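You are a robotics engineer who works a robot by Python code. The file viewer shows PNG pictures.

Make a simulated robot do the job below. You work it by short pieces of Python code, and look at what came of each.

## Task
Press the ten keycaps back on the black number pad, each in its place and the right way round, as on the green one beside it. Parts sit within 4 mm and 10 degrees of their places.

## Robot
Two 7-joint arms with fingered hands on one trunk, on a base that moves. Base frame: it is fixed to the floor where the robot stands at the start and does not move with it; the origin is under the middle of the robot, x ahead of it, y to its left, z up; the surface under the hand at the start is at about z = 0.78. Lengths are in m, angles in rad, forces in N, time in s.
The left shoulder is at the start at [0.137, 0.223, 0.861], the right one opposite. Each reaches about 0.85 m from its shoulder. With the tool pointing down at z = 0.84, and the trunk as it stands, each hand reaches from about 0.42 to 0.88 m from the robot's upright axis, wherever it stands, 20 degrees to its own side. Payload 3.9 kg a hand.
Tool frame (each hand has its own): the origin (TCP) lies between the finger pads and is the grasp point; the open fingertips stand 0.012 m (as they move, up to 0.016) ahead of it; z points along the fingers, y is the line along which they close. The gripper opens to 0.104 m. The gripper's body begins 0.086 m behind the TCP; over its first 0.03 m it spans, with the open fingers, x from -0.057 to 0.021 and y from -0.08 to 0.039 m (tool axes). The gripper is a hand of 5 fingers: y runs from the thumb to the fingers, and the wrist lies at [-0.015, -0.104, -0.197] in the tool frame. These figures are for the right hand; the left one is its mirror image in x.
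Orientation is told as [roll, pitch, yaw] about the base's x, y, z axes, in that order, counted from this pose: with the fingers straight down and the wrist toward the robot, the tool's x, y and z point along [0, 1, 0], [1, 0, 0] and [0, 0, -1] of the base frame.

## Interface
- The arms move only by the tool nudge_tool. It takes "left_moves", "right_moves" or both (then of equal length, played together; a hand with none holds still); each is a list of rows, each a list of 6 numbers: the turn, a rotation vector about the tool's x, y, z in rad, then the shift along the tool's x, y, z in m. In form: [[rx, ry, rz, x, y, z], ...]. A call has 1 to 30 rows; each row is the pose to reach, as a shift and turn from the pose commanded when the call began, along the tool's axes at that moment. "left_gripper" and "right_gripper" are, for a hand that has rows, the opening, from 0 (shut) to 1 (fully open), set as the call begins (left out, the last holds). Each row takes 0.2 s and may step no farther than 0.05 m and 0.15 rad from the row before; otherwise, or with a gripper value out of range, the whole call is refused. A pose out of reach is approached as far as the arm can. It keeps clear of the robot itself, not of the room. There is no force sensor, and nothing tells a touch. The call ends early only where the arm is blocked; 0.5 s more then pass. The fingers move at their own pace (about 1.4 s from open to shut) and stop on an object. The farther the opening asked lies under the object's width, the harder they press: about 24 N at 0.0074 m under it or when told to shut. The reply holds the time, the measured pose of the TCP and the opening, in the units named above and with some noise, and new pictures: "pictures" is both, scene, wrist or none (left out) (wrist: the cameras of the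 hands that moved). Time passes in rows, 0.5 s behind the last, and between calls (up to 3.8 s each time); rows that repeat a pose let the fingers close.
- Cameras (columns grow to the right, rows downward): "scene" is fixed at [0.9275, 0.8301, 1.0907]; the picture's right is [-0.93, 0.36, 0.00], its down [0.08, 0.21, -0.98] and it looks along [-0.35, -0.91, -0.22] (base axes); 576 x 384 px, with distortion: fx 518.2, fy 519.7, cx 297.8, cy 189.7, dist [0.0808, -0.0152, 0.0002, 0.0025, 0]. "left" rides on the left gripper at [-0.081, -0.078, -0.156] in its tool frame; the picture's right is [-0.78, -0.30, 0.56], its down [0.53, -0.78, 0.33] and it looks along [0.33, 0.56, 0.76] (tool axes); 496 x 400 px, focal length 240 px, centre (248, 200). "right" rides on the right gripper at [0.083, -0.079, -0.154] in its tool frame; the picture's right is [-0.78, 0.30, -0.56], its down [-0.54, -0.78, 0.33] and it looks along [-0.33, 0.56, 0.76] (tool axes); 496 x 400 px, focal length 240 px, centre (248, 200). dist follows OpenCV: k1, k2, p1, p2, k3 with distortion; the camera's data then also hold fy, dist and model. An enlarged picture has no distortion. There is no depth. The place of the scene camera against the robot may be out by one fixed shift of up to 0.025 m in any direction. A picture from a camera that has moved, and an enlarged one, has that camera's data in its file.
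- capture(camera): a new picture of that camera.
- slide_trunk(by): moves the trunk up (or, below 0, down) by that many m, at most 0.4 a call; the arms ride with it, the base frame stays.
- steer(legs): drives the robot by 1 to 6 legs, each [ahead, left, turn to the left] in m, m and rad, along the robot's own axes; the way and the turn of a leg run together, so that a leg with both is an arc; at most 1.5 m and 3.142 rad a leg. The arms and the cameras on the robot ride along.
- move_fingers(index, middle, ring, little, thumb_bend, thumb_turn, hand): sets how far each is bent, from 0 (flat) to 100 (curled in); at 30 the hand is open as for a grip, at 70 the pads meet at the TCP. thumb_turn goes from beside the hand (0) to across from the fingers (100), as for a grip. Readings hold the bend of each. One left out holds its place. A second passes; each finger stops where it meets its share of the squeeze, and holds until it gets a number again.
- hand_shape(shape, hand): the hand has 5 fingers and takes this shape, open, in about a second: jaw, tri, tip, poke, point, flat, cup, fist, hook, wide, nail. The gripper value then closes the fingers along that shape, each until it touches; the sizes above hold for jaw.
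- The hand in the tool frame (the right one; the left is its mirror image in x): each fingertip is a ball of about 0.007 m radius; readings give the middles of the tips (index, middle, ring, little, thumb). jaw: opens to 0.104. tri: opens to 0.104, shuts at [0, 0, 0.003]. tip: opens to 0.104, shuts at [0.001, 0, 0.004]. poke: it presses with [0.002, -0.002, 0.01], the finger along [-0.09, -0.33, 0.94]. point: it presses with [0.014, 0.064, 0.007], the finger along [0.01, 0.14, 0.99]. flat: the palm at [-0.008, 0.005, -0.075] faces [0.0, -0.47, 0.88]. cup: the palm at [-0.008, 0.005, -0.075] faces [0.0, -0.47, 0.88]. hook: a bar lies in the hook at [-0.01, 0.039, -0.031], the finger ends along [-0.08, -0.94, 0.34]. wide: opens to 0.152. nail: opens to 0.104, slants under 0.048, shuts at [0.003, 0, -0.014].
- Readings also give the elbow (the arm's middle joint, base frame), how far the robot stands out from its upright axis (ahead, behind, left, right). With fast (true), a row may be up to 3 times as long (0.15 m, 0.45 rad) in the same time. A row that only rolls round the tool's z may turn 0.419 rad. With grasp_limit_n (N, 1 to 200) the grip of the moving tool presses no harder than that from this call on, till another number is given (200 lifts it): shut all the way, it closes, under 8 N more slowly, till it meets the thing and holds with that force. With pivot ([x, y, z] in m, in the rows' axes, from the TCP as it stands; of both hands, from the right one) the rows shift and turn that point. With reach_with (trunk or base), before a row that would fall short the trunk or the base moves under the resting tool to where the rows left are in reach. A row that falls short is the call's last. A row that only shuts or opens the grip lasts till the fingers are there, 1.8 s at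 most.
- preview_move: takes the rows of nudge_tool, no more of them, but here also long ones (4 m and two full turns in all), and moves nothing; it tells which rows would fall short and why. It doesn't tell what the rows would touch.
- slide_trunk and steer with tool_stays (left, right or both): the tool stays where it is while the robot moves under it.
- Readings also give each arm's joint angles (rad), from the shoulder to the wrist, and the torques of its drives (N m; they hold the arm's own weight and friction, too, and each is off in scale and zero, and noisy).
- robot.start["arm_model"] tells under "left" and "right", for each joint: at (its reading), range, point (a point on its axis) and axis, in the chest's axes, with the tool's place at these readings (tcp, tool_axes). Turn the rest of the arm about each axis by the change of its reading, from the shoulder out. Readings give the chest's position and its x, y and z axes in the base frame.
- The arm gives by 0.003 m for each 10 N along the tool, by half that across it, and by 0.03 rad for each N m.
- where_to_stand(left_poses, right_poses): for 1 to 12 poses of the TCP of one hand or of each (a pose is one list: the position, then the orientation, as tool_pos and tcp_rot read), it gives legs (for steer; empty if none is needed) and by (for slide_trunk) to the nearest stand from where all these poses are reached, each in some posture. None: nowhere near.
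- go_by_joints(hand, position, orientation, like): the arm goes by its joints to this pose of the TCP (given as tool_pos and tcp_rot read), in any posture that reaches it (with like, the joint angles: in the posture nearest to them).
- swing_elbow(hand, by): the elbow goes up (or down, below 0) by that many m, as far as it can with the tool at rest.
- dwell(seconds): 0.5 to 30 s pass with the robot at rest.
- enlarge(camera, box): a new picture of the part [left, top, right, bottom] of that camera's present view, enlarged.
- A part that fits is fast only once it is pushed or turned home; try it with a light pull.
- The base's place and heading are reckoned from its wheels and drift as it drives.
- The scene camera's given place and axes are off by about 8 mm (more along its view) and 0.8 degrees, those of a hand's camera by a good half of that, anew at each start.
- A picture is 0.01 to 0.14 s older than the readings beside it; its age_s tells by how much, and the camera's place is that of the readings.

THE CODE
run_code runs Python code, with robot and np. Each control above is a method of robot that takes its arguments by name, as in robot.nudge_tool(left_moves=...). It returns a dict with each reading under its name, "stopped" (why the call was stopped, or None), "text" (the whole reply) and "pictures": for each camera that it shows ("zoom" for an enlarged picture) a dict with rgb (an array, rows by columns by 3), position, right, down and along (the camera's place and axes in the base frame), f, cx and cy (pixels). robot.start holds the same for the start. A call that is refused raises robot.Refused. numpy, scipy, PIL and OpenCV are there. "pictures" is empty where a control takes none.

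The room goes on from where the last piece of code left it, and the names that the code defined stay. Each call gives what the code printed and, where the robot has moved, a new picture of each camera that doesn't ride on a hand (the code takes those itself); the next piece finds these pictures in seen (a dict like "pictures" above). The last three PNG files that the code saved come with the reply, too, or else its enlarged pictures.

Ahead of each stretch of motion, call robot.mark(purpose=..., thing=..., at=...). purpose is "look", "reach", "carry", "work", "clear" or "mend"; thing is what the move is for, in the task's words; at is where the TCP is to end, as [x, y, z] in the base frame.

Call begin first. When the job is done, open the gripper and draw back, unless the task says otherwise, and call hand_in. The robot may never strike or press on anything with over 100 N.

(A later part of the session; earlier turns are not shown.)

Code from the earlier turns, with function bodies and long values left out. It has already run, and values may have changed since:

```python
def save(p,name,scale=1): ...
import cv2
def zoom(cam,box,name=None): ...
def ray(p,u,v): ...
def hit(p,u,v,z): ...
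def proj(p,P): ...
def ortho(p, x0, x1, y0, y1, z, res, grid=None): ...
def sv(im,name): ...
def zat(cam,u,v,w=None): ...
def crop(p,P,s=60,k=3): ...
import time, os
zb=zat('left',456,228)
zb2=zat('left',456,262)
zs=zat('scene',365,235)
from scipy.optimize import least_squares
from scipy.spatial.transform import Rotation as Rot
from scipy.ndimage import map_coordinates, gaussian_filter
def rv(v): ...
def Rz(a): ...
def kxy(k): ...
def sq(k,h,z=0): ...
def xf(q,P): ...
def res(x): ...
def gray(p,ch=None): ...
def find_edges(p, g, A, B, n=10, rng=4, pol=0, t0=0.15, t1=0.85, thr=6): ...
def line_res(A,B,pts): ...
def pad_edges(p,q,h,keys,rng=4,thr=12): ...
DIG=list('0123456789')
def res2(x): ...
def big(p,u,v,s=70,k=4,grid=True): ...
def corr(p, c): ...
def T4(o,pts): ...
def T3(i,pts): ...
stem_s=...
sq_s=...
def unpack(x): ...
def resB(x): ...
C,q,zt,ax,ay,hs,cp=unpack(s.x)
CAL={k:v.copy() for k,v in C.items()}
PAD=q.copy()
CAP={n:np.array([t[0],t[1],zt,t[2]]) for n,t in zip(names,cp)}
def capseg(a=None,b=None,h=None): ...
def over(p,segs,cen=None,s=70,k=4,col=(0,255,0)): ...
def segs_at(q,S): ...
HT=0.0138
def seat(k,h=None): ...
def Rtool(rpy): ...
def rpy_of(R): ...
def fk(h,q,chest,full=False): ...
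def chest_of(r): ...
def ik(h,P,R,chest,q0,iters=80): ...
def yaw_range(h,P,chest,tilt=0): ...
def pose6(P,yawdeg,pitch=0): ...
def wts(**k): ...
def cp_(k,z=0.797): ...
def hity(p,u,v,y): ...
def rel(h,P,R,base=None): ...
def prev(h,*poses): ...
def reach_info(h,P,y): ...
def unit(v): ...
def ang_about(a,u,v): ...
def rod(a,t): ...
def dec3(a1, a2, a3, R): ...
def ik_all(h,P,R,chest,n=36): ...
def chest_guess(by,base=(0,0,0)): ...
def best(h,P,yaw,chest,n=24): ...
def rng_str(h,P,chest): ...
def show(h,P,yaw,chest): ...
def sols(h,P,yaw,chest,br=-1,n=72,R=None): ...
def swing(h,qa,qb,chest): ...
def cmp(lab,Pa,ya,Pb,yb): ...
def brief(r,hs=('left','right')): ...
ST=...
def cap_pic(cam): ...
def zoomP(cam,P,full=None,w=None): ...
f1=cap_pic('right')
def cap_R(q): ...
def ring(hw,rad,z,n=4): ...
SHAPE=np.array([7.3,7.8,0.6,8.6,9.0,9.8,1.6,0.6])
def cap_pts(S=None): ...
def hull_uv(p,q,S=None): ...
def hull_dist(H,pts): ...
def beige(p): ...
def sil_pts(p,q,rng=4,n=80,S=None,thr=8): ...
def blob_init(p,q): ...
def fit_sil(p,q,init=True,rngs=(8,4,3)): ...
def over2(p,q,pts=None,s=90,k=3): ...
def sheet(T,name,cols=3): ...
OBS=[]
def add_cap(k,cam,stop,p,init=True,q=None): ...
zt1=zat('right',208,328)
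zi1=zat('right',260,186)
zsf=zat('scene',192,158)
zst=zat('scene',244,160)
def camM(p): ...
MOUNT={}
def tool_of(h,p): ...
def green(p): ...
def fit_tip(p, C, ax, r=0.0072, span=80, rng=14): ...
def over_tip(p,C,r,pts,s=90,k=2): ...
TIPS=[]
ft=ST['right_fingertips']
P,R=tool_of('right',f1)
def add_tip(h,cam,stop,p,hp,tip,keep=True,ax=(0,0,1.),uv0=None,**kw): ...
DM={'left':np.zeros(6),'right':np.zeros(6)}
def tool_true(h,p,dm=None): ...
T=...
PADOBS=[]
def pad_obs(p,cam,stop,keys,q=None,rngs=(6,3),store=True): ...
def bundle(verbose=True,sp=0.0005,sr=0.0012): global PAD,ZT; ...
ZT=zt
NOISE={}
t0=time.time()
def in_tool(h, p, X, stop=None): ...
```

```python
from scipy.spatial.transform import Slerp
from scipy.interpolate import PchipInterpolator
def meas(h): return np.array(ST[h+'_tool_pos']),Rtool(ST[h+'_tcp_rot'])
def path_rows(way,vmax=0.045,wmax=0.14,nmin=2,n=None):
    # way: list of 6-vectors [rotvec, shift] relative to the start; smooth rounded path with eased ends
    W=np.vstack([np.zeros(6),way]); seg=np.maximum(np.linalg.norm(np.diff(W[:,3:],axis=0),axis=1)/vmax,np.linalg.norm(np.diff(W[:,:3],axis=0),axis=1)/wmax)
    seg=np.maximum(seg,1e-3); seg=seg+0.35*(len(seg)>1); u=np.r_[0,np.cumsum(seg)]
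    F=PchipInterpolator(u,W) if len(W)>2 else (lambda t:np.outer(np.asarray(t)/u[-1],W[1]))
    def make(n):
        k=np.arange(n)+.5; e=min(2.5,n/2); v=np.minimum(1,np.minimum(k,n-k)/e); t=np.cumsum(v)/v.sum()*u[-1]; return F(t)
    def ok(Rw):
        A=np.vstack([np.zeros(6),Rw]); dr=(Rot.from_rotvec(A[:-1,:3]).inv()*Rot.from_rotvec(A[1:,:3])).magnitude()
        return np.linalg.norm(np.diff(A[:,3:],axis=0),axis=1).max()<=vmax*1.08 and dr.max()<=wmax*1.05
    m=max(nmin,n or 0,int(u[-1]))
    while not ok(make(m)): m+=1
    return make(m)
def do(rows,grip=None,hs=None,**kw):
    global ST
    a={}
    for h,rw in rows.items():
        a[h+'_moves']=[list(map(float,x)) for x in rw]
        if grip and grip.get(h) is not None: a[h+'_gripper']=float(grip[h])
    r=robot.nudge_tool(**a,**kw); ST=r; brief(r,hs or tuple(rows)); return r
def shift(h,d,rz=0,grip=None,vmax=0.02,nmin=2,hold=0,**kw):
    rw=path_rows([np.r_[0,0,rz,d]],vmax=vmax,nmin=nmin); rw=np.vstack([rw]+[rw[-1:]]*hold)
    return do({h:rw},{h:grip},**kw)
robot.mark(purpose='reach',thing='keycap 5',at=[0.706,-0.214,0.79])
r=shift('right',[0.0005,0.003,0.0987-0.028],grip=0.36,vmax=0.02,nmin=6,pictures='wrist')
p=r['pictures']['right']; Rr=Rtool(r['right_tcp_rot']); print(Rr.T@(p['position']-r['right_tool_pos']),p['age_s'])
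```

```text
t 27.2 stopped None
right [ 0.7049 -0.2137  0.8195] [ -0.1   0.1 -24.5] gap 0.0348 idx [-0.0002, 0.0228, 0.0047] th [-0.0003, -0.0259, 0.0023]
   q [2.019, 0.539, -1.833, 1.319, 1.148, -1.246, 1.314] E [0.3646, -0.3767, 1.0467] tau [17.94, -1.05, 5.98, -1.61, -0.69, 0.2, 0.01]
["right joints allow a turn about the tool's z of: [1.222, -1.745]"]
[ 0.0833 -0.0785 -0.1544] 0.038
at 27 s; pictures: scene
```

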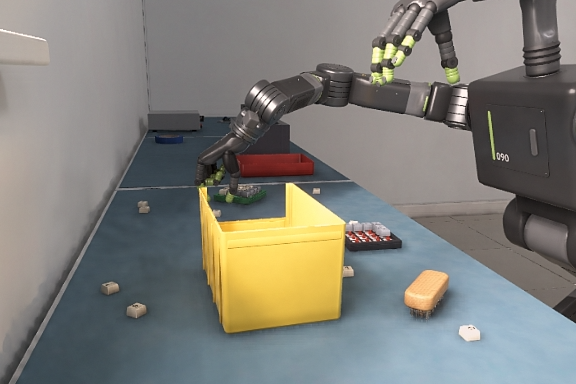

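```python
f2=cap_pic('right'); ft=ST['right_fingertips']; P,R=tool_true('right',f2)
T=[]
z=zoomP('right',CAP['5'][:3],f2); T.append(add_cap('5','right',2,z)); za=z
for k in '38': T.append(add_cap(k,'right',2,zoomP('right',CAP[k][:3],f2)))
zi=zoomP('right',P+R@ft[0],f2); ztt=zoomP('right',P+R@ft[4],f2)
T.append(add_tip('right','right',2,zi,f2,ft[0])); T.append(add_tip('right','right',2,ztt,f2,ft[4],keep=False))
zsc=zoomP('scene',P)
sheet(T,'a.png',5); save(zsc,'b.png',2); save(f2,'c.png',2)
```

```text
5 right [ 0.7095 -0.2136  0.7914] -115.1 80 0.8
3 right [ 0.7471 -0.072   0.7914] -55.6 60 0.93
8 right [ 0.8476 -0.2943  0.7914] -28.0 80 0.58
right right r 6.9 off(tool mm) [ 0.7 -0.3  0.6] 41
right right r 7.21 off(tool mm) [ 1.4 -1.1  1. ] 15
at 27 s; pictures: a.png, b.png, c.png
```

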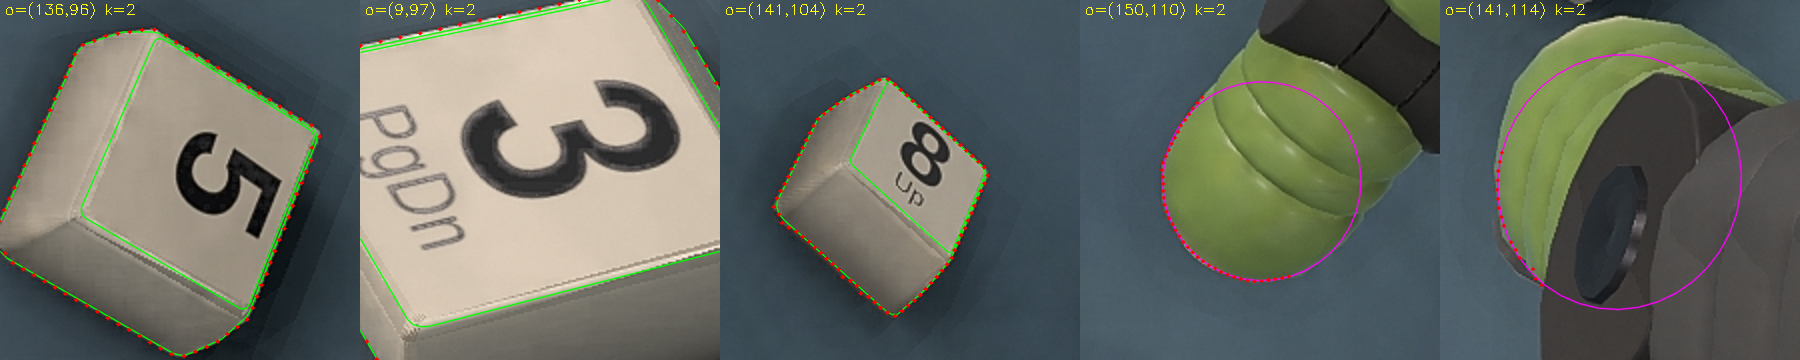

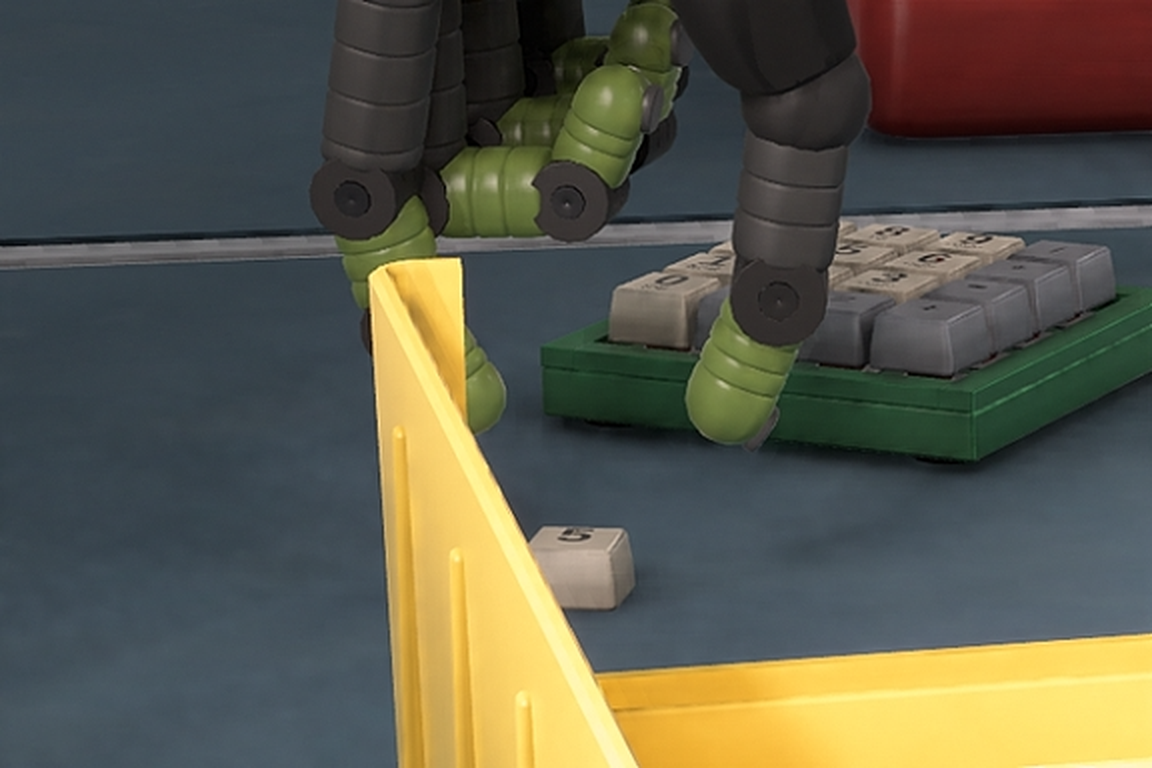

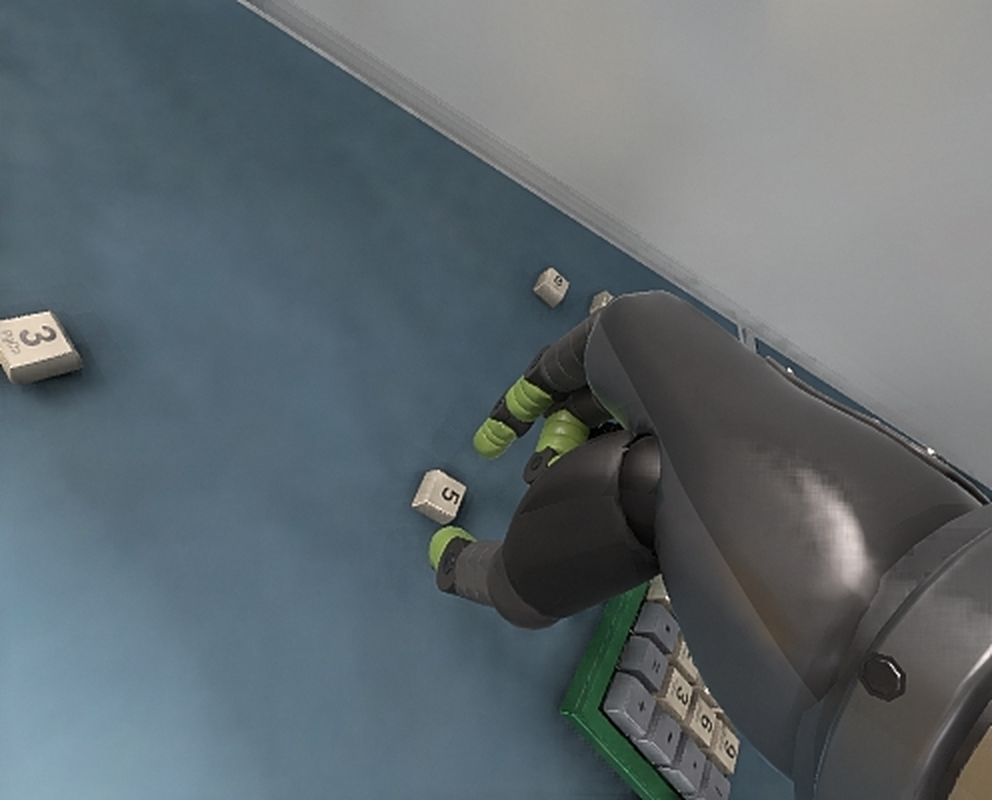

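```python
def fit_sil(p,q,init=True,rngs=(8,4,3),free=(0,1,2,3),S=None,pri=None):
    q=np.array(q,float); free=list(free); q0=q.copy()
    if init: q=blob_init(p,q)
    sc=np.array([.001,.001,.001,.05,.05,.05])[free]; sg=np.array([1,1,0.01,1,0.05,0.05] if pri is None else pri)[free]
    for rg in rngs:
        pts=sil_pts(p,q,rg,S=S)
        def f(x): qq=q.copy(); qq[free]=x; return np.r_[hull_dist(hull_uv(p,qq,S),pts),(x-q0[free])/sg]
        s=least_squares(f,q[free],x_scale=sc,loss='soft_l1',f_scale=.5); q[free]=s.x
    return q,pts,np.sqrt(np.mean(np.minimum(s.fun[:len(pts)]**2,4)))
# shape refinement (base half width held at 9.0) on all whole outlines, each with free depth
use=[o for o in OBS if len(o['pts'])>70]
for o in use:
    o['pc']=corr(o['p'],CAL[o['cam']]); o['q2'],o['pts'],e=fit_sil(o['pc'],CAP[o['k']])
fs=[0,1,2,3,5,6,7]
def fS(x):
    S=SHAPE.copy(); S[fs]=x[:7]*1e3; o_=[(S-SHAPE)/0.5]
    for i,o in enumerate(use): 
        q=x[7+4*i:11+4*i]; o_.append(hull_dist(hull_uv(o['pc'],q,S),o['pts'])); o_.append([(q[2]-ZT)/0.004])
    return np.concatenate(o_)
t0=time.time()
s=least_squares(fS,np.r_[SHAPE[fs]*1e-3,np.concatenate([o['q2'] for o in use])],x_scale=np.r_[[1e-3]*7,[.001,.001,.001,.05]*len(use)],loss='soft_l1',f_scale=.5,max_nfev=15)
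print(time.time()-t0,s.x[:7]*1e3,s.fun.std())
for i,o in enumerate(use): print(o['k'],o['cam'],o['stop'],s.x[7+4*i:11+4*i],np.linalg.norm(o['pc']['position']-s.x[7+4*i:10+4*i]).round(3))
```

```text
17.916670322418213 [ 7.3028  7.8305  0.6459  8.5824 10.0396  1.6175  0.4787] 0.3557946800251551
3 left 0 [ 0.7441 -0.0745  0.7936 -0.9642] 0.565
4 left 0 [ 0.5909  0.1712  0.7951 -1.7804] 0.454
3 right 0 [ 0.7445 -0.074   0.7911 -0.9766] 0.512
5 right 0 [ 0.7063 -0.2156  0.792  -2.0137] 0.471
8 right 0 [ 0.8432 -0.296   0.7927 -0.498 ] 0.569
2 right 0 [ 0.8428 -0.3441  0.7925 -2.0451] 0.578
1 right 0 [ 0.4212 -0.3385  0.793   1.1572] 0.404
7 scene 0 [0.9282 0.1115 0.7903 0.5183] 0.78
9 scene 0 [ 0.8999  0.1964  0.7909 -0.9086] 0.703
0 scene 0 [0.5436 0.3893 0.7919 3.0299] 0.661
1 scene 0 [ 0.4179 -0.3476  0.7892  1.164 ] 1.324
5 right 1 [ 0.7078 -0.2138  0.7914 -2.0108] 0.273
3 right 1 [ 0.7456 -0.0728  0.7911 -0.9731] 0.267
8 right 1 [ 0.845  -0.2943  0.7914 -0.4945] 0.357
5 right 2 [ 0.7093 -0.213   0.7926 -2.0096] 0.21
8 right 2 [ 0.847  -0.2937  0.7921 -0.4923] 0.311
at 27 s; pictures: none, as the robot has not moved
```

```python
SHAPE=np.array([7.3,7.83,0.65,8.58,9.0,10.0,1.6,0.5])
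V5=np.array([[0,0,0],[.007,0,0],[-.007,0,0],[0,.007,0],[0,-.007,0]])
def add_cap(k,cam,stop,p,init=True,q=None,store=True,free=(0,1,2,3),s=90,kk=2):
    pc=corr(p,CAL[cam]); q,pts,e=fit_sil(pc,CAP[k] if q is None else q,init,free=free); print(k,cam,q[:3],np.degrees(q[3]).round(1),len(pts),round(e,2))
    global LASTQ; LASTQ=q
    if store: OBS.append(dict(k=k,cam=cam,stop=stop,p=p,q=q,pts=pts,uv=proj(pc,xf(q,V5))))
    return over2(pc,q,pts,s=s,k=kk)
old=list(OBS); OBS.clear()
for o in old:
    if o['k']=='3' and o['stop']==2: continue
    if len(o['pts'])>70: add_cap(o['k'],o['cam'],o['stop'],o['p'])
    else: OBS.append(o)
q=CAP['5'].copy(); q[:3]=hit(corr(zsc,CAL['scene']),576/2,535/2,ZT)
T=[add_cap('5','scene',2,zsc,init=False,q=q,free=(0,1))]
T.append(add_tip('right','scene',2,zsc,f2,ft[4],uv0=(729/2,403/2),ax=(0,.4,1),span=70))
sheet(T,'a.png',2)
bundle(sp=0.002,sr=0.003); print({k:(v*1e3).round(1) for k,v in NOISE.items()})
print(CAP['5'],in_tool('right',f2,CAP['5'][:3],2))
```

```text
3 left [ 0.7435 -0.0741  0.7944] -55.2 79 0.39
4 left [0.5907 0.1712 0.7955] -102.0 78 0.24
3 right [ 0.7442 -0.0741  0.7914] -56.0 79 0.51
5 right [ 0.706  -0.2156  0.7924] -115.3 79 0.26
8 right [ 0.8421 -0.2958  0.7937] -28.4 79 0.24
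2 right [ 0.8423 -0.3439  0.793 ] -117.2 80 0.22
1 right [ 0.4212 -0.3385  0.7931] 66.3 80 0.39
7 scene [0.9282 0.1128 0.7909] 29.4 80 0.54
9 scene [0.9    0.1973 0.7913] -52.0 80 0.42
0 scene [0.5442 0.39   0.7924] 173.4 80 0.32
1 scene [ 0.4176 -0.3482  0.7891] 66.7 80 0.36
5 right [ 0.7078 -0.2138  0.7915] -115.2 80 0.21
3 right [ 0.7456 -0.0728  0.7911] -55.8 80 0.28
8 right [ 0.8448 -0.2941  0.7916] -28.4 80 0.3
5 right [ 0.7093 -0.2129  0.7927] -115.2 80 0.41
8 right [ 0.8468 -0.2935  0.7922] -28.2 80 0.38
5 scene [ 0.707  -0.2144  0.7914] -115.2 54 0.41
right scene r 7.12 off(tool mm) [-0.2 -1.7  0.4] 40
left [-0.5  2.   3.8  1.5 -3.2  3.4] +- [2.2 2.4 2.4 3.4 3.6 4. ]
right [ 8.   1.1  5.2  5.9 -1.8 -5.3] +- [1.3 1.2 1.3 3.5 3.5 3.7]
scene [-4.3 11.5 -7.1 -0.7  5.2 -8.8] +- [4.3 2.1 2.8 1.1 3.8 1.8]
DM {'left': array([ 0., -0., -0., -0., -0.,  0.]), 'right': array([ 0.2, -0.3, -0.4,  0.6,  0. ,  0.4])}
PAD [ 0.5022  0.0578  0.7932 -0.1518] [1.8 1.9 1.6 3.8] ZT 0.7914 1.56 cost 24.9 250
big: [('pr', array([2.7, 0.4, 1.7])), ('sq', array([ 1. ,  0.2,  0.1,  0.7, -2. , -0.7, -0. ,  0.8, -1.4, -0.7, -0.1,  0.7, -1.7, -0.9,  0.6,  0.4, -1.2, -0.6,  0.6,  0.2, -1.4, -0.4,  0.2,  0. ]))]
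{('left', 0): array([-0.2,  0.9,  1.5,  0.5, -1.1,  1.2]), ('right', 0): array([ 0.8, -0.5,  0.2,  1.4, -1.2,  0.4]), ('right', 1): array([ 1. , -0.9, -1.2, -1.6, -0.7, -2. ]), ('right', 2): array([ 0.3,  1.9,  0.4,  0.6,  0.9, -0. ])}
[ 0.7078 -0.2148  0.7914 -2.0077] [0.0004 0.0025 0.0276]
at 27 s; pictures: a.png
```

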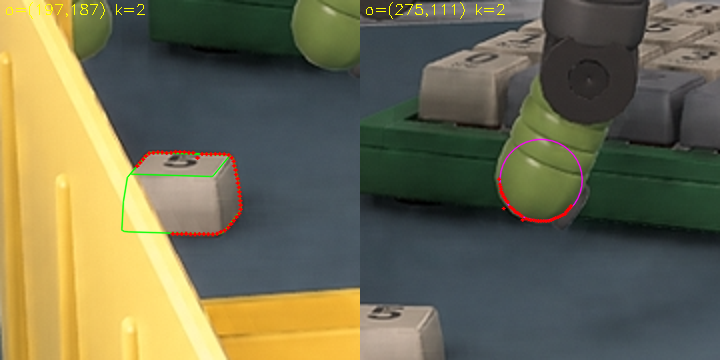

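```python
ct=in_tool('right',f2,CAP['5'][:3],2); G=np.array([0,-0.001,0.0037]); rvv=np.array([-0.05,0,0.012])
d=ct-[0,0,0.0013]-rv(rvv)@G; print(d)
robot.mark(purpose='reach',thing='keycap 5',at=[0.708,-0.215,0.796])
r=do({'right':path_rows([np.r_[rvv,d]],vmax=0.01,nmin=4)})
r=do({'right':np.zeros((1,6))},{'right':0},grasp_limit_n=4)
f3=cap_pic('right'); P,R=tool_true('right',f3)
z=zoomP('right',P+R@[0,0,0.005],f3); zsc=zoomP('scene',P)
save(z,'a.png',2); save(zsc,'b.png',2); print(r['right_bend'])
```

```text
[0.0004 0.0034 0.0225]
t 28.3 stopped None
right [ 0.708  -0.2158  0.7964] [  0.1  -3.  -25.2] gap 0.0352 idx [0.0002, 0.0244, 0.0036] th [-0.0003, -0.0259, 0.0023]
   q [1.981, 0.541, -1.854, 1.349, 1.052, -1.215, 1.398] E [0.3661, -0.3767, 1.033] tau [17.7, 0.12, 6.18, -1.42, -0.77, 0.22, -0.01]
["right joints allow a turn about the tool's z of: [1.222, -1.92]"]
t 30.1 stopped None
right [ 0.7079 -0.2161  0.7968] [  0.1  -3.  -25.2] gap 0.0087 idx [0.001, 0.013, 0.0046] th [0.0003, -0.0122, 0.0032]
   q [1.981, 0.541, -1.854, 1.349, 1.054, -1.215, 1.398] E [0.3661, -0.3767, 1.033] tau [17.75, -0.41, 5.82, -1.32, -0.57, 0.12, -0.05]
["right joints allow a turn about the tool's z of: [1.222, -1.92]"]
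[65.0, 96.0, 98.0, 99.0, 68.0, 100.0]
at 30 s; pictures: scene, a.png, b.png
```

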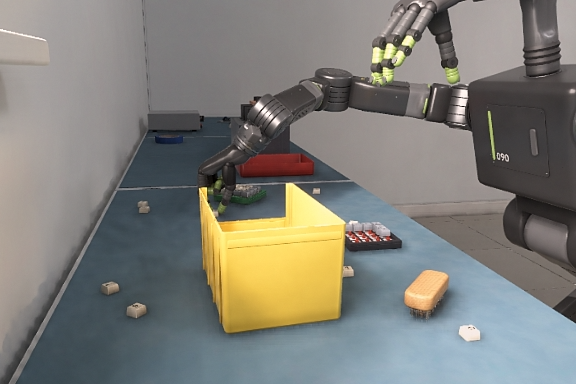

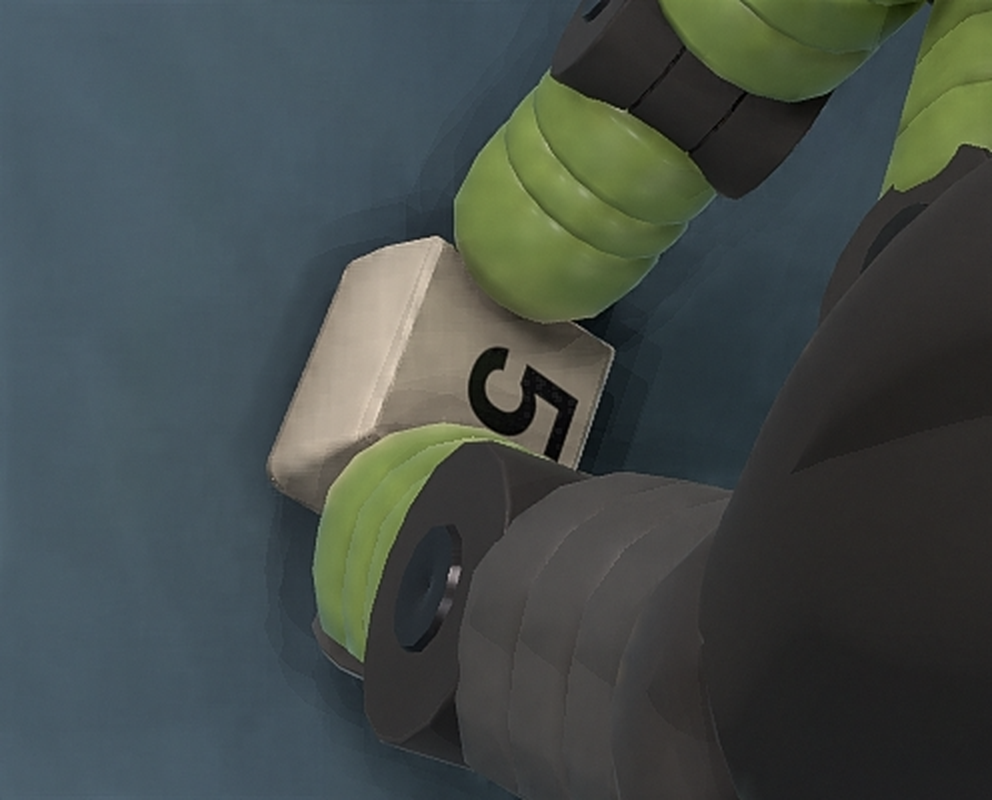

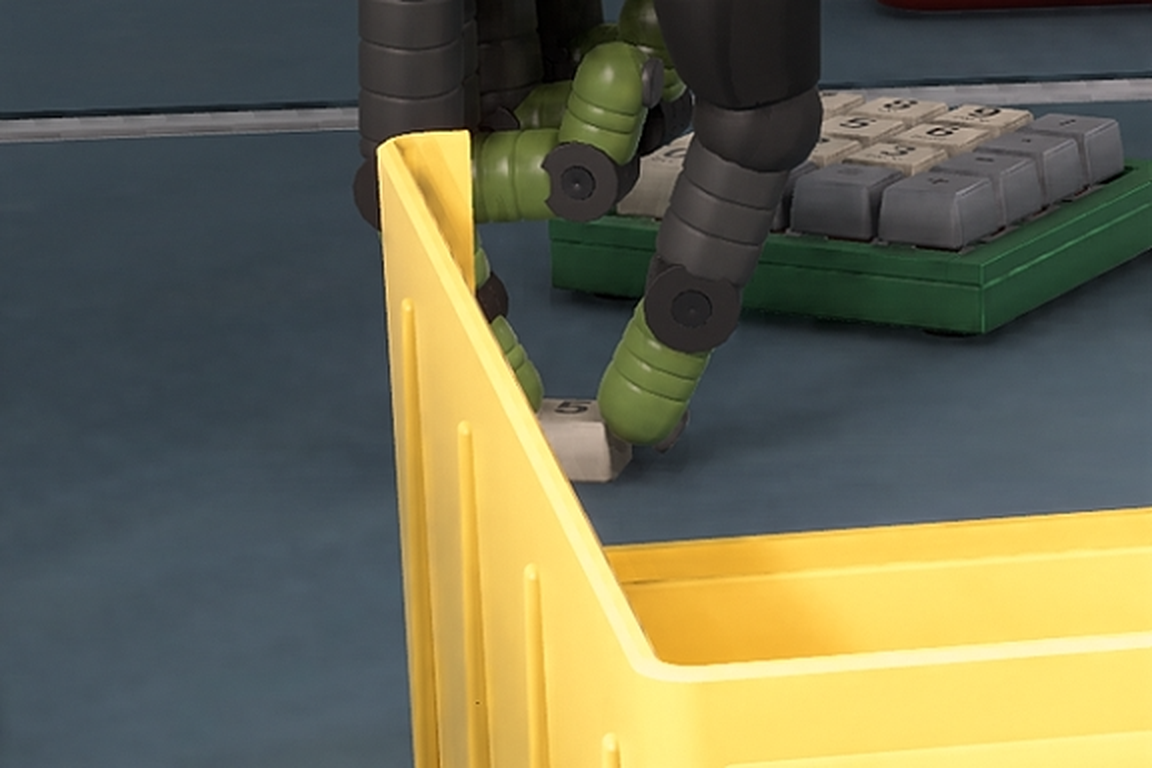

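```python
def wshift(h,dw,**kw):
    P,R=meas(h); return shift(h,R.T@np.array(dw,float),**kw)
q3,pts,e=fit_sil(corr(z,CAL['right']),np.r_[CAP['5'][:3]+[0.0015,0.0018,0.001],CAP['5'][3]],init=False,free=(0,1,3)); print(q3,e,len(pts),in_tool('right',f3,q3[:3]))
T=[over2(corr(z,CAL['right']),q3,pts,s=130,k=2)]; z3=z
robot.mark(purpose='carry',thing='keycap 5',at=[0.502,0.058,0.812])
r=wshift('right',[0,0,0.02],vmax=0.008)
f4=cap_pic('right'); P,R=tool_true('right',f4)
z4=zoomP('right',P+R@[0,0,0.005],f4); zsc=zoomP('scene',P)
sv(np.hstack([z3['rgb'],z4['rgb']]),'a.png'); save(zsc,'b.png',2); sheet(T,'c.png',1)
```

```text
[ 0.7097 -0.2144  0.7924 -2.0144] 0.4036959077248177 44 [0.0007 0.0001 0.0041]
t 31.4 stopped None
right [ 0.7086 -0.2167  0.8179] [  0.1  -3.  -25.2] gap 0.0001 idx [0.0012, 0.0084, 0.0042] th [0.0001, -0.0047, 0.0033]
   q [2.047, 0.543, -1.873, 1.356, 1.105, -1.23, 1.379] E [0.3658, -0.3755, 1.0503] tau [17.82, -1.14, 6.27, -1.89, -0.63, 0.23, -0.07]
["right joints allow a turn about the tool's z of: [1.222, -1.745]"]
at 31 s; pictures: scene, a.png, b.png, c.png
```

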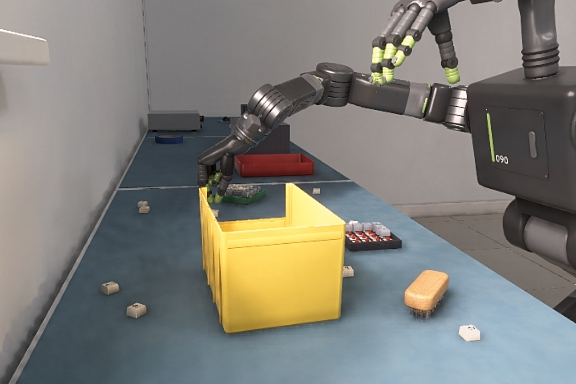

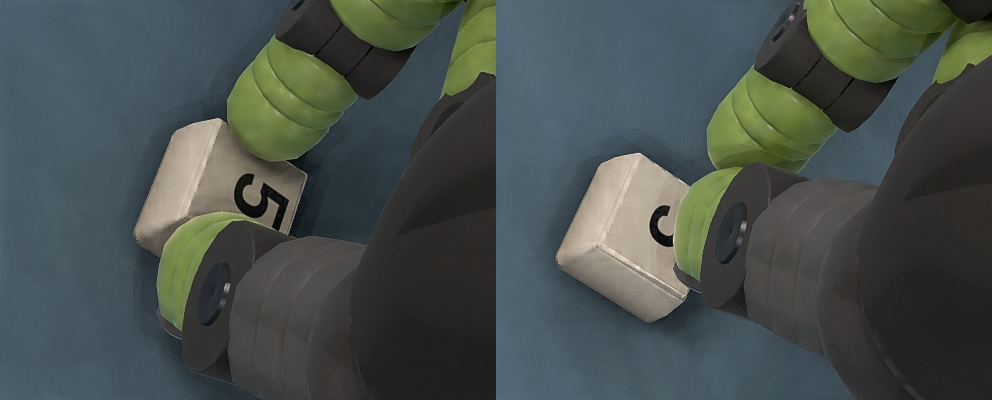

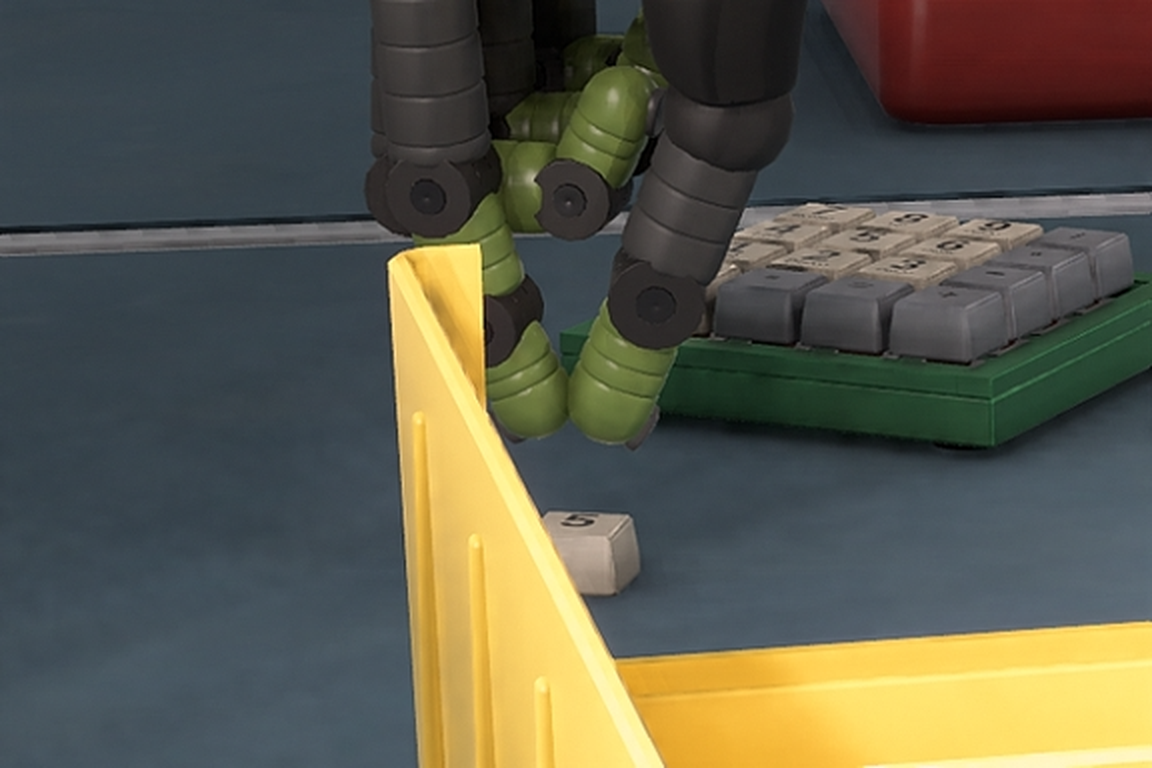

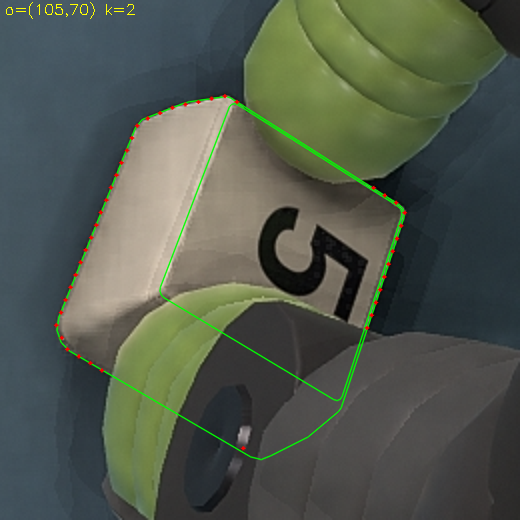

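```python
pc=corr(z4,CAL['right'])
q4,pts,e=fit_sil(pc,np.r_[0.7095,-0.2135,0.7925,CAP['5'][3]-0.1],init=False,rngs=(20,12,6,3),free=(0,1,2,3),pri=[1,1,0.001,1,1,1]); print(q4,np.degrees(q4[3]),e,len(pts),in_tool('right',f4,q4[:3]))
T=[over2(pc,q4,pts,s=130,k=2)]
ft=ST['right_fingertips']
T.append(cv2.resize(add_tip('right','scene',4,zsc,f4,ft[4],uv0=(610/2,402/2),ax=(0,.5,1),span=60,keep=False),(520,520)))
q=CAP['5'].copy(); q[:3]=hit(corr(zsc,CAL['scene']),580/2,521/2,ZT); q[3]=q4[3]
T.append(add_cap('5','scene',4,zsc,init=False,q=q,free=(0,1),store=False,s=65,kk=4))
sheet(T,'a.png',3)
print(tool_true('right',f4)[0],ST['right_tool_pos'])
```

```text
[ 0.7112 -0.2164  0.7923 -2.059 ] -117.96956884525784 0.3829947064627886 60 [ 0.0015 -0.0007  0.0242]
right scene r 7.7 off(tool mm) [-0.7 -2.  -1. ] 33
5 scene [ 0.7102 -0.2161  0.7914] -118.0 47 0.37
[ 0.71   -0.2175  0.8165] [0.7086, -0.2167, 0.8179]
at 31 s; pictures: a.png
```

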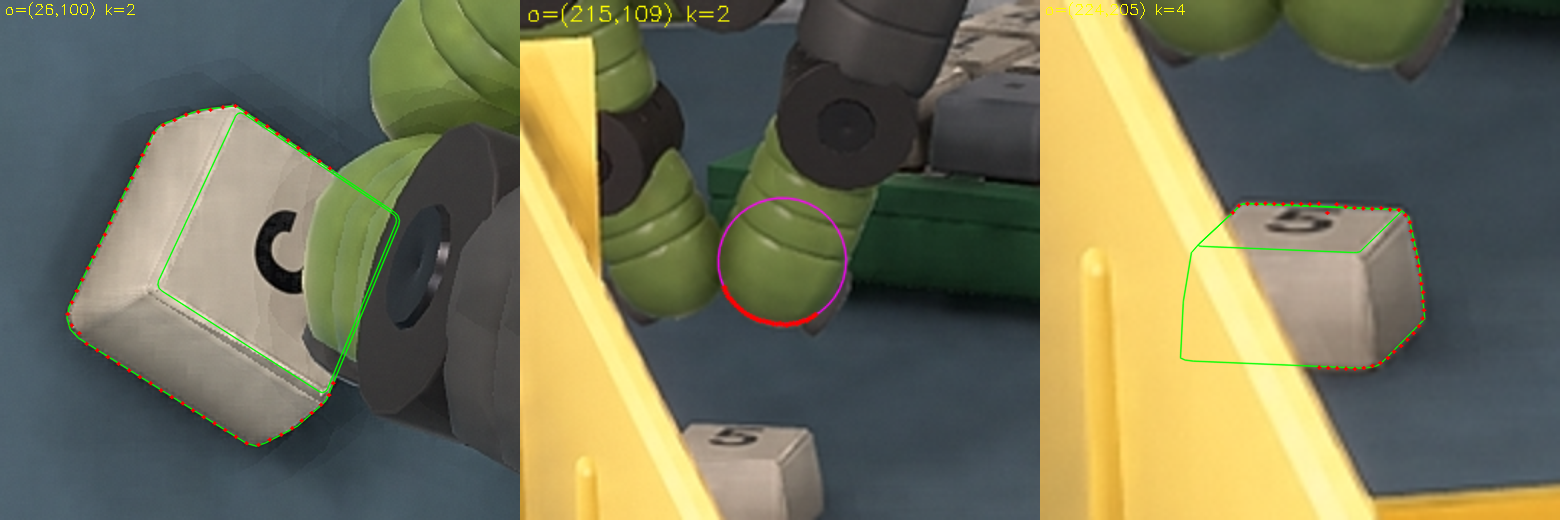

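```python
robot.mark(purpose='mend',thing='keycap 5',at=[0.709,-0.216,0.794])
r=do({'right':path_rows([np.r_[0,0,0.049,0.0002,-0.0003,0.0227]],vmax=0.01,nmin=6)},{'right':0.31})
r=do({'right':np.zeros((1,6))},{'right':0},grasp_limit_n=3)
f5=cap_pic('right'); P,R=tool_true('right',f5)
z5=zoomP('right',P+R@[0,0,0.005],f5); zs5=zoomP('scene',P)
robot.mark(purpose='carry',thing='keycap 5',at=[0.502,0.058,0.812])
r=wshift('right',[0,0,0.02],vmax=0.008)
f6=cap_pic('right'); P,R=tool_true('right',f6)
z6=zoomP('right',P+R@[0,0,0.005],f6); zs6=zoomP('scene',P)
sv(np.hstack([z5['rgb'],z6['rgb']]),'a.png'); sv(np.hstack([big(zs5,288,192,90,3),big(zs6,288,192,90,3)]),'b.png')
```

```text
t 33.1 stopped None
right [ 0.7101 -0.2167  0.7932] [  0.3  -2.6 -28.1] gap 0.0308 idx [0.0, 0.0225, 0.0043] th [0.0, -0.0241, 0.0029]
   q [2.002, 0.525, -1.878, 1.333, 1.075, -1.234, 1.443] E [0.3703, -0.3728, 1.0365] tau [18.32, -0.87, 6.21, -1.58, -0.71, 0.15, -0.04]
["right joints allow a turn about the tool's z of: [1.222, -1.92]"]
t 34.8 stopped None
right [ 0.71   -0.2165  0.7937] [  0.2  -2.6 -28.1] gap 0.0113 idx [0.0011, 0.0115, 0.0037] th [0.0005, -0.0156, 0.0032]
   q [2.004, 0.525, -1.878, 1.333, 1.075, -1.234, 1.442] E [0.3703, -0.3728, 1.0365] tau [18.18, -0.31, 6.19, -1.43, -0.64, 0.09, 0.0]
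["right joints allow a turn about the tool's z of: [1.222, -1.92]"]
t 35.9 stopped None
right [ 0.7107 -0.2148  0.8139] [  0.3  -2.6 -28.1] gap 0.0102 idx [0.0011, 0.0115, 0.0037] th [0.0005, -0.0156, 0.0032]
   q [2.03, 0.529, -1.855, 1.335, 1.096, -1.264, 1.417] E [0.3694, -0.3733, 1.0426] tau [18.9, -0.9, 6.36, -1.87, -0.63, 0.07, -0.09]
["right joints allow a turn about the tool's z of: [1.222, -1.92]"]
at 36 s; pictures: scene, a.png, b.png
```

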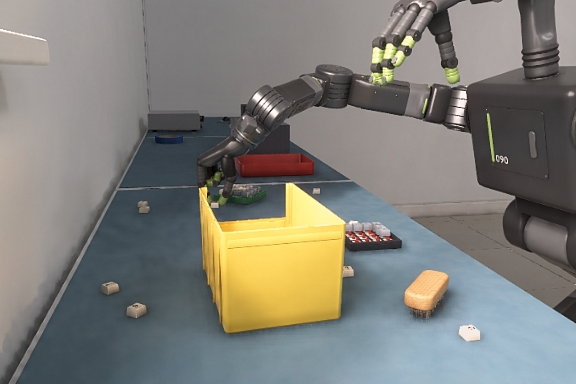

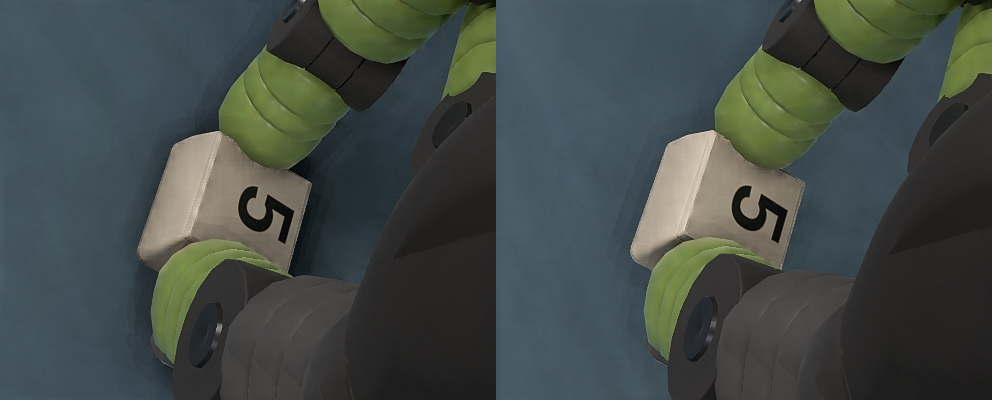

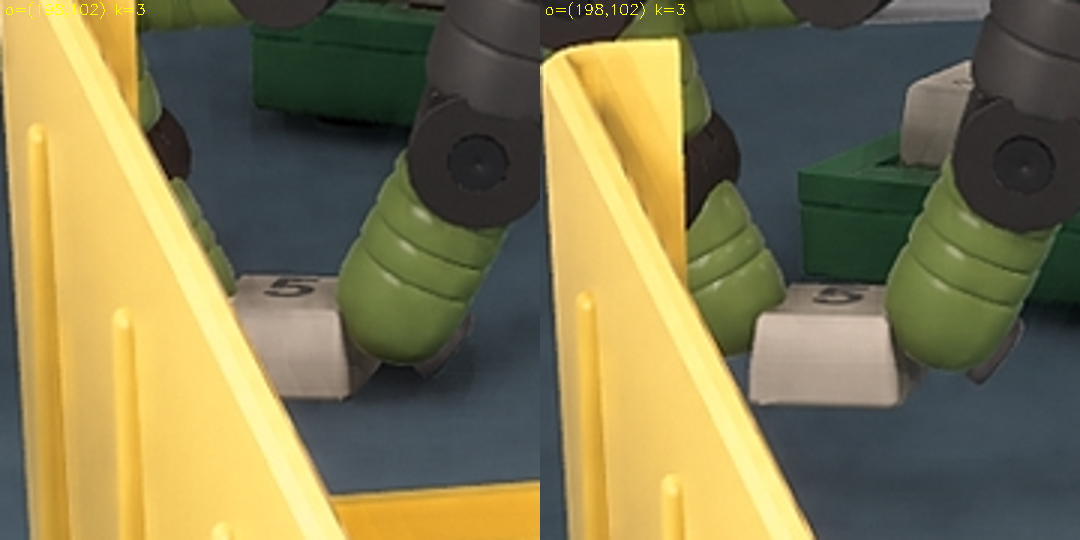

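```python
TEMP={}
TG=np.arange(-0.0066,0.00661,0.0001)
TX,TY=np.meshgrid(TG[::-1],TG[::-1],indexing='ij'); TP=np.stack([TX,TY,0*TX],-1)
def samp(p,q,Pm,g=None):
    uv=proj(p,xf(q,Pm)); g=gray(p,[1,0,0]) if g is None else g
    return map_coordinates(g,[uv[...,1]-.5,uv[...,0]-.5],order=1,mode='nearest')
def make_temp(k,p,q):
    t=samp(p,q,TP); t=t/np.percentile(t,70); TEMP[k]=np.clip(t,0,1)
def ink(p):
    # picture normalised by the local paper brightness, and where it is cap surface
    im=p['rgb'].astype(float); g=im[...,0]; bg=gaussian_filter(cv2.morphologyEx(g.astype(np.float32),cv2.MORPH_CLOSE,cv2.getStructuringElement(cv2.MORPH_ELLIPSE,(21,21))),2)
    m=(beige(p)|((im[...,0]>im[...,2]+3)&(im[...,0]>=im[...,1])&(im[...,0]>45)&(im[...,2]>0.6*im[...,0]))).astype(np.uint8)
    m=cv2.morphologyEx(m,cv2.MORPH_OPEN,np.ones((3,3))); m=cv2.morphologyEx(m,cv2.MORPH_CLOSE,cv2.getStructuringElement(cv2.MORPH_ELLIPSE,(21,21))); m=cv2.erode(m,np.ones((5,5)))
    return np.clip(g/np.maximum(bg,1),0,1),m.astype(float)
def fit_cap(k,views,q,sig,init_rngs=(8,4,3),use_sil=True,verbose=True):
    # views: list of (calibrated picture, use_sil, use_template); q: 6-dof start and prior mean; sig: prior sigmas
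    q=np.r_[q,0,0][:6].astype(float); q0=q.copy(); sig=np.array(sig,float); IK=[ink(p) if ut else None for p,us,ut in views]
    for it,rg in enumerate(init_rngs):
        bl=[4,2,1][min(it,2)] if it<len(init_rngs)-1 else 1
        D=[]
        for (p,us,ut),ik_ in zip(views,IK):
            pts=sil_pts(p,q,rg) if us else np.zeros((0,2)); tt=None
            if ut and k in TEMP:
                px=np.linalg.norm(proj(p,xf(q,[[0,0,0],[.001,0,0],[0,.001,0]]))[1:]-proj(p,q[:3]),axis=1).mean()
                Tm=gaussian_filter(TEMP[k],bl*10/px); g=gaussian_filter(ik_[0],bl); gm=np.hypot(*np.gradient(Tm))
                sel=(gm>0.15*gm.max())&(samp(p,q,TP,ik_[1])>0.99); sel[1::2]=False; sel[:,1::2]=False
                if sel.sum()>20: tt=(TP[sel],Tm[sel],g)
            D.append((p,pts,tt))
        def f(x):
            o=[(x-q0)/sig]
            for p,pts,tt in D:
                if len(pts): o.append(hull_dist(hull_uv(p,x),pts)/0.8)
                if tt:
                    v=samp(p,x,tt[0],tt[2]); A=np.c_[tt[1],np.ones(len(v))]; c=np.linalg.lstsq(A,v,rcond=None)[0]; o.append((v-A@c)/0.12)
            return np.concatenate(o)
        sc=np.array([.001]*3+[.05]*3)
        s=least_squares(lambda y:f(q+y*sc),np.zeros(6),jac=lambda y:np.array([(f(q+(y+e)*sc)-f(q+(y-e)*sc))/0.04 for e in np.eye(6)*0.02]).T,loss='cauchy',f_scale=1,max_nfev=20); q=q+s.x*sc
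    sd=np.sqrt(np.diag(np.linalg.inv(s.jac.T@s.jac)))*sc
    if verbose: print('cap',k,q[:3],np.degrees(q[3:]).round(1),'sd',(sd[:3]*1e3).round(2),np.degrees(sd[3:]).round(1),'n',[(len(d[1]),0 if d[2] is None else len(d[2][1])) for d in D],'rms',np.sqrt(np.mean(np.minimum(s.fun**2,4))).round(2))
    return q,[d[1] for d in D]
o=[o for o in OBS if o['k']=='5' and o['stop']==2 and o['cam']=='right'][0]
pc=corr(o['p'],CAL['right']); qq,_,_=fit_sil(pc,o['q'],False); make_temp('5',pc,qq)
def held(h,k,f,z,q,sig=(.003,.003,.001,.1,.03,.03)):
    pc=corr(z,CAL[h]); q,pts=fit_cap(k,[(pc,True,True)],q,sig); P,R=tool_true(h,f)
    g=(R.T@(q[:3]-P),R.T@cap_R(q)); print('   in tool',(g[0]*1e3).round(2)); return q,g,over2(pc,q,pts[0],s=110,k=2)
def q_from(h,f,g):
    P,R=tool_true(h,f); return pose_q(P+R@g[0],R@g[1])
def pose_q(P,R):
    yaw=np.arctan2(R[1,0]-R[0,1],R[0,0]+R[1,1]); t=Rot.from_matrix(Rz(-yaw)@R).as_rotvec(); return np.r_[P,yaw,t[:2]]
P,R=tool_true('right',f5)
qa,ga,ia=held('right','5',f5,z5,np.r_[P+R@[0.001,-0.002,0.001],q4[3]])
qb,gb,ib=held('right','5',f6,z6,q_from('right',f6,ga))
f7=cap_pic('right'); P,R=tool_true('right',f7); z7=zoomP('right',P+R@[0,0,0.005],f7)
qc,gc,ic=held('right','5',f7,z7,q_from('right',f7,ga))
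sheet([ia,ib,ic,cv2.cvtColor(cv2.resize((TEMP['5']*255).astype(np.uint8),(440,440)),cv2.COLOR_GRAY2RGB)],'a.png',4)
```

```text
cap 5 [ 0.7091 -0.2154  0.7926] [-115.7   -0.3   -0.1] sd [0.03 0.09 0.14] [0.1 0.2 0.1] n [(46, 590)] rms 0.25
   in tool [ 0.87 -2.59  1.06]
cap 5 [ 0.7104 -0.213   0.8132] [-116.    -0.4    0. ] sd [0.03 0.09 0.13] [0.1 0.2 0.1] n [(46, 592)] rms 0.26
   in tool [ 1.07 -2.51  1.42]
cap 5 [ 0.7104 -0.213   0.8132] [-116.    -0.4   -0. ] sd [0.03 0.09 0.13] [0.1 0.2 0.1] n [(46, 592)] rms 0.26
   in tool [ 1.07 -2.51  1.42]
at 36 s; pictures: a.png
```

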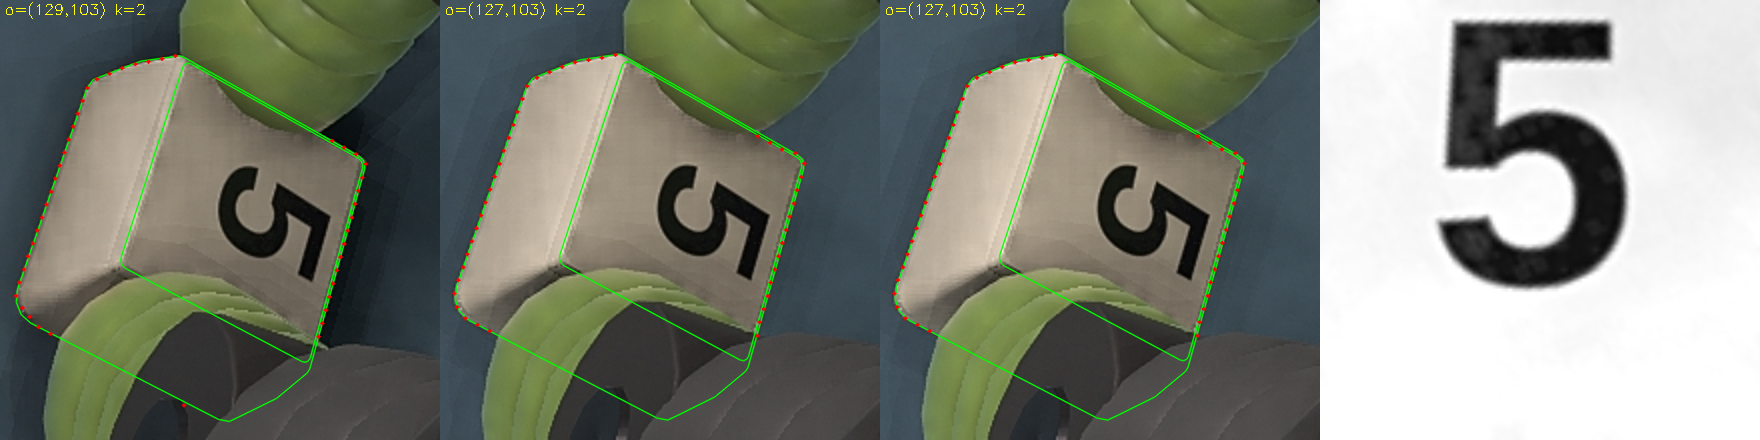

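```python
def rel6(cur,P,R): return np.r_[Rot.from_matrix(cur[1].T@R).as_rotvec(),cur[1].T@(np.array(P)-cur[0])]
def hand_for(g,Pc,yaw):
    R=Rz(yaw)@g[1].T; return np.array(Pc)-R@g[0],R
def seatP(k,up=0): return xf(PAD,kxy(k)+[0,0,HT+up])
def slerpR(A,B,t): return A@rv(t*Rot.from_matrix(A.T@B).as_rotvec())
def check(h,rows):
    t=robot.preview_move(**{h+'_moves':[list(map(float,x)) for x in rows]})['text'].split('\n')[0]; print('preview:',t,len(rows)); return 'every row' in t
cur=tool_true('right',f7); Pt,Rt=hand_for(gc,seatP('5',0.018),PAD[3]); print(Pt,np.degrees(rpy_of(Rt)))
way=[rel6(cur,cur[0]*0.75+Pt*0.25+[0,0,0.03],slerpR(cur[1],Rt,0.27)),rel6(cur,cur[0]*0.15+Pt*0.85+[0,0,0.025],slerpR(cur[1],Rt,0.88)),rel6(cur,Pt,Rt)]
rows=path_rows(way)
robot.mark(purpose='carry',thing='keycap 5',at=Pt.round(3).tolist())
if check('right',rows): r=do({'right':rows})
f8=cap_pic('right'); P,R=tool_true('right',f8); z8=zoomP('right',P+R@[0,0,0.005],f8); zs8=zoomP('scene',seatP('5',0.008))
save(f8,'a.png',2); save(zs8,'b.png',2); save(z8,'c.png',1.5)
```

```text
[0.5038 0.06   0.8265] [ 0.3334 -3.0253 79.2767]
preview: every row is in reach 16
t 40.2 stopped None
right [0.5022 0.0573 0.825 ] [ 0.2 -2.7 79.1] gap 0.0102 idx [0.0011, 0.0115, 0.0037] th [0.0005, -0.0156, 0.0032]
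   q [1.916, 0.429, -1.604, 1.707, 1.74, -0.874, -0.133] E [0.3888, -0.3426, 1.0188] tau [15.66, 0.73, 7.45, -0.25, 0.12, 0.76, -0.01]
["right joints allow a turn about the tool's z of: [3.316, -2.618]"]
at 40 s; pictures: scene, a.png, b.png, c.png
```

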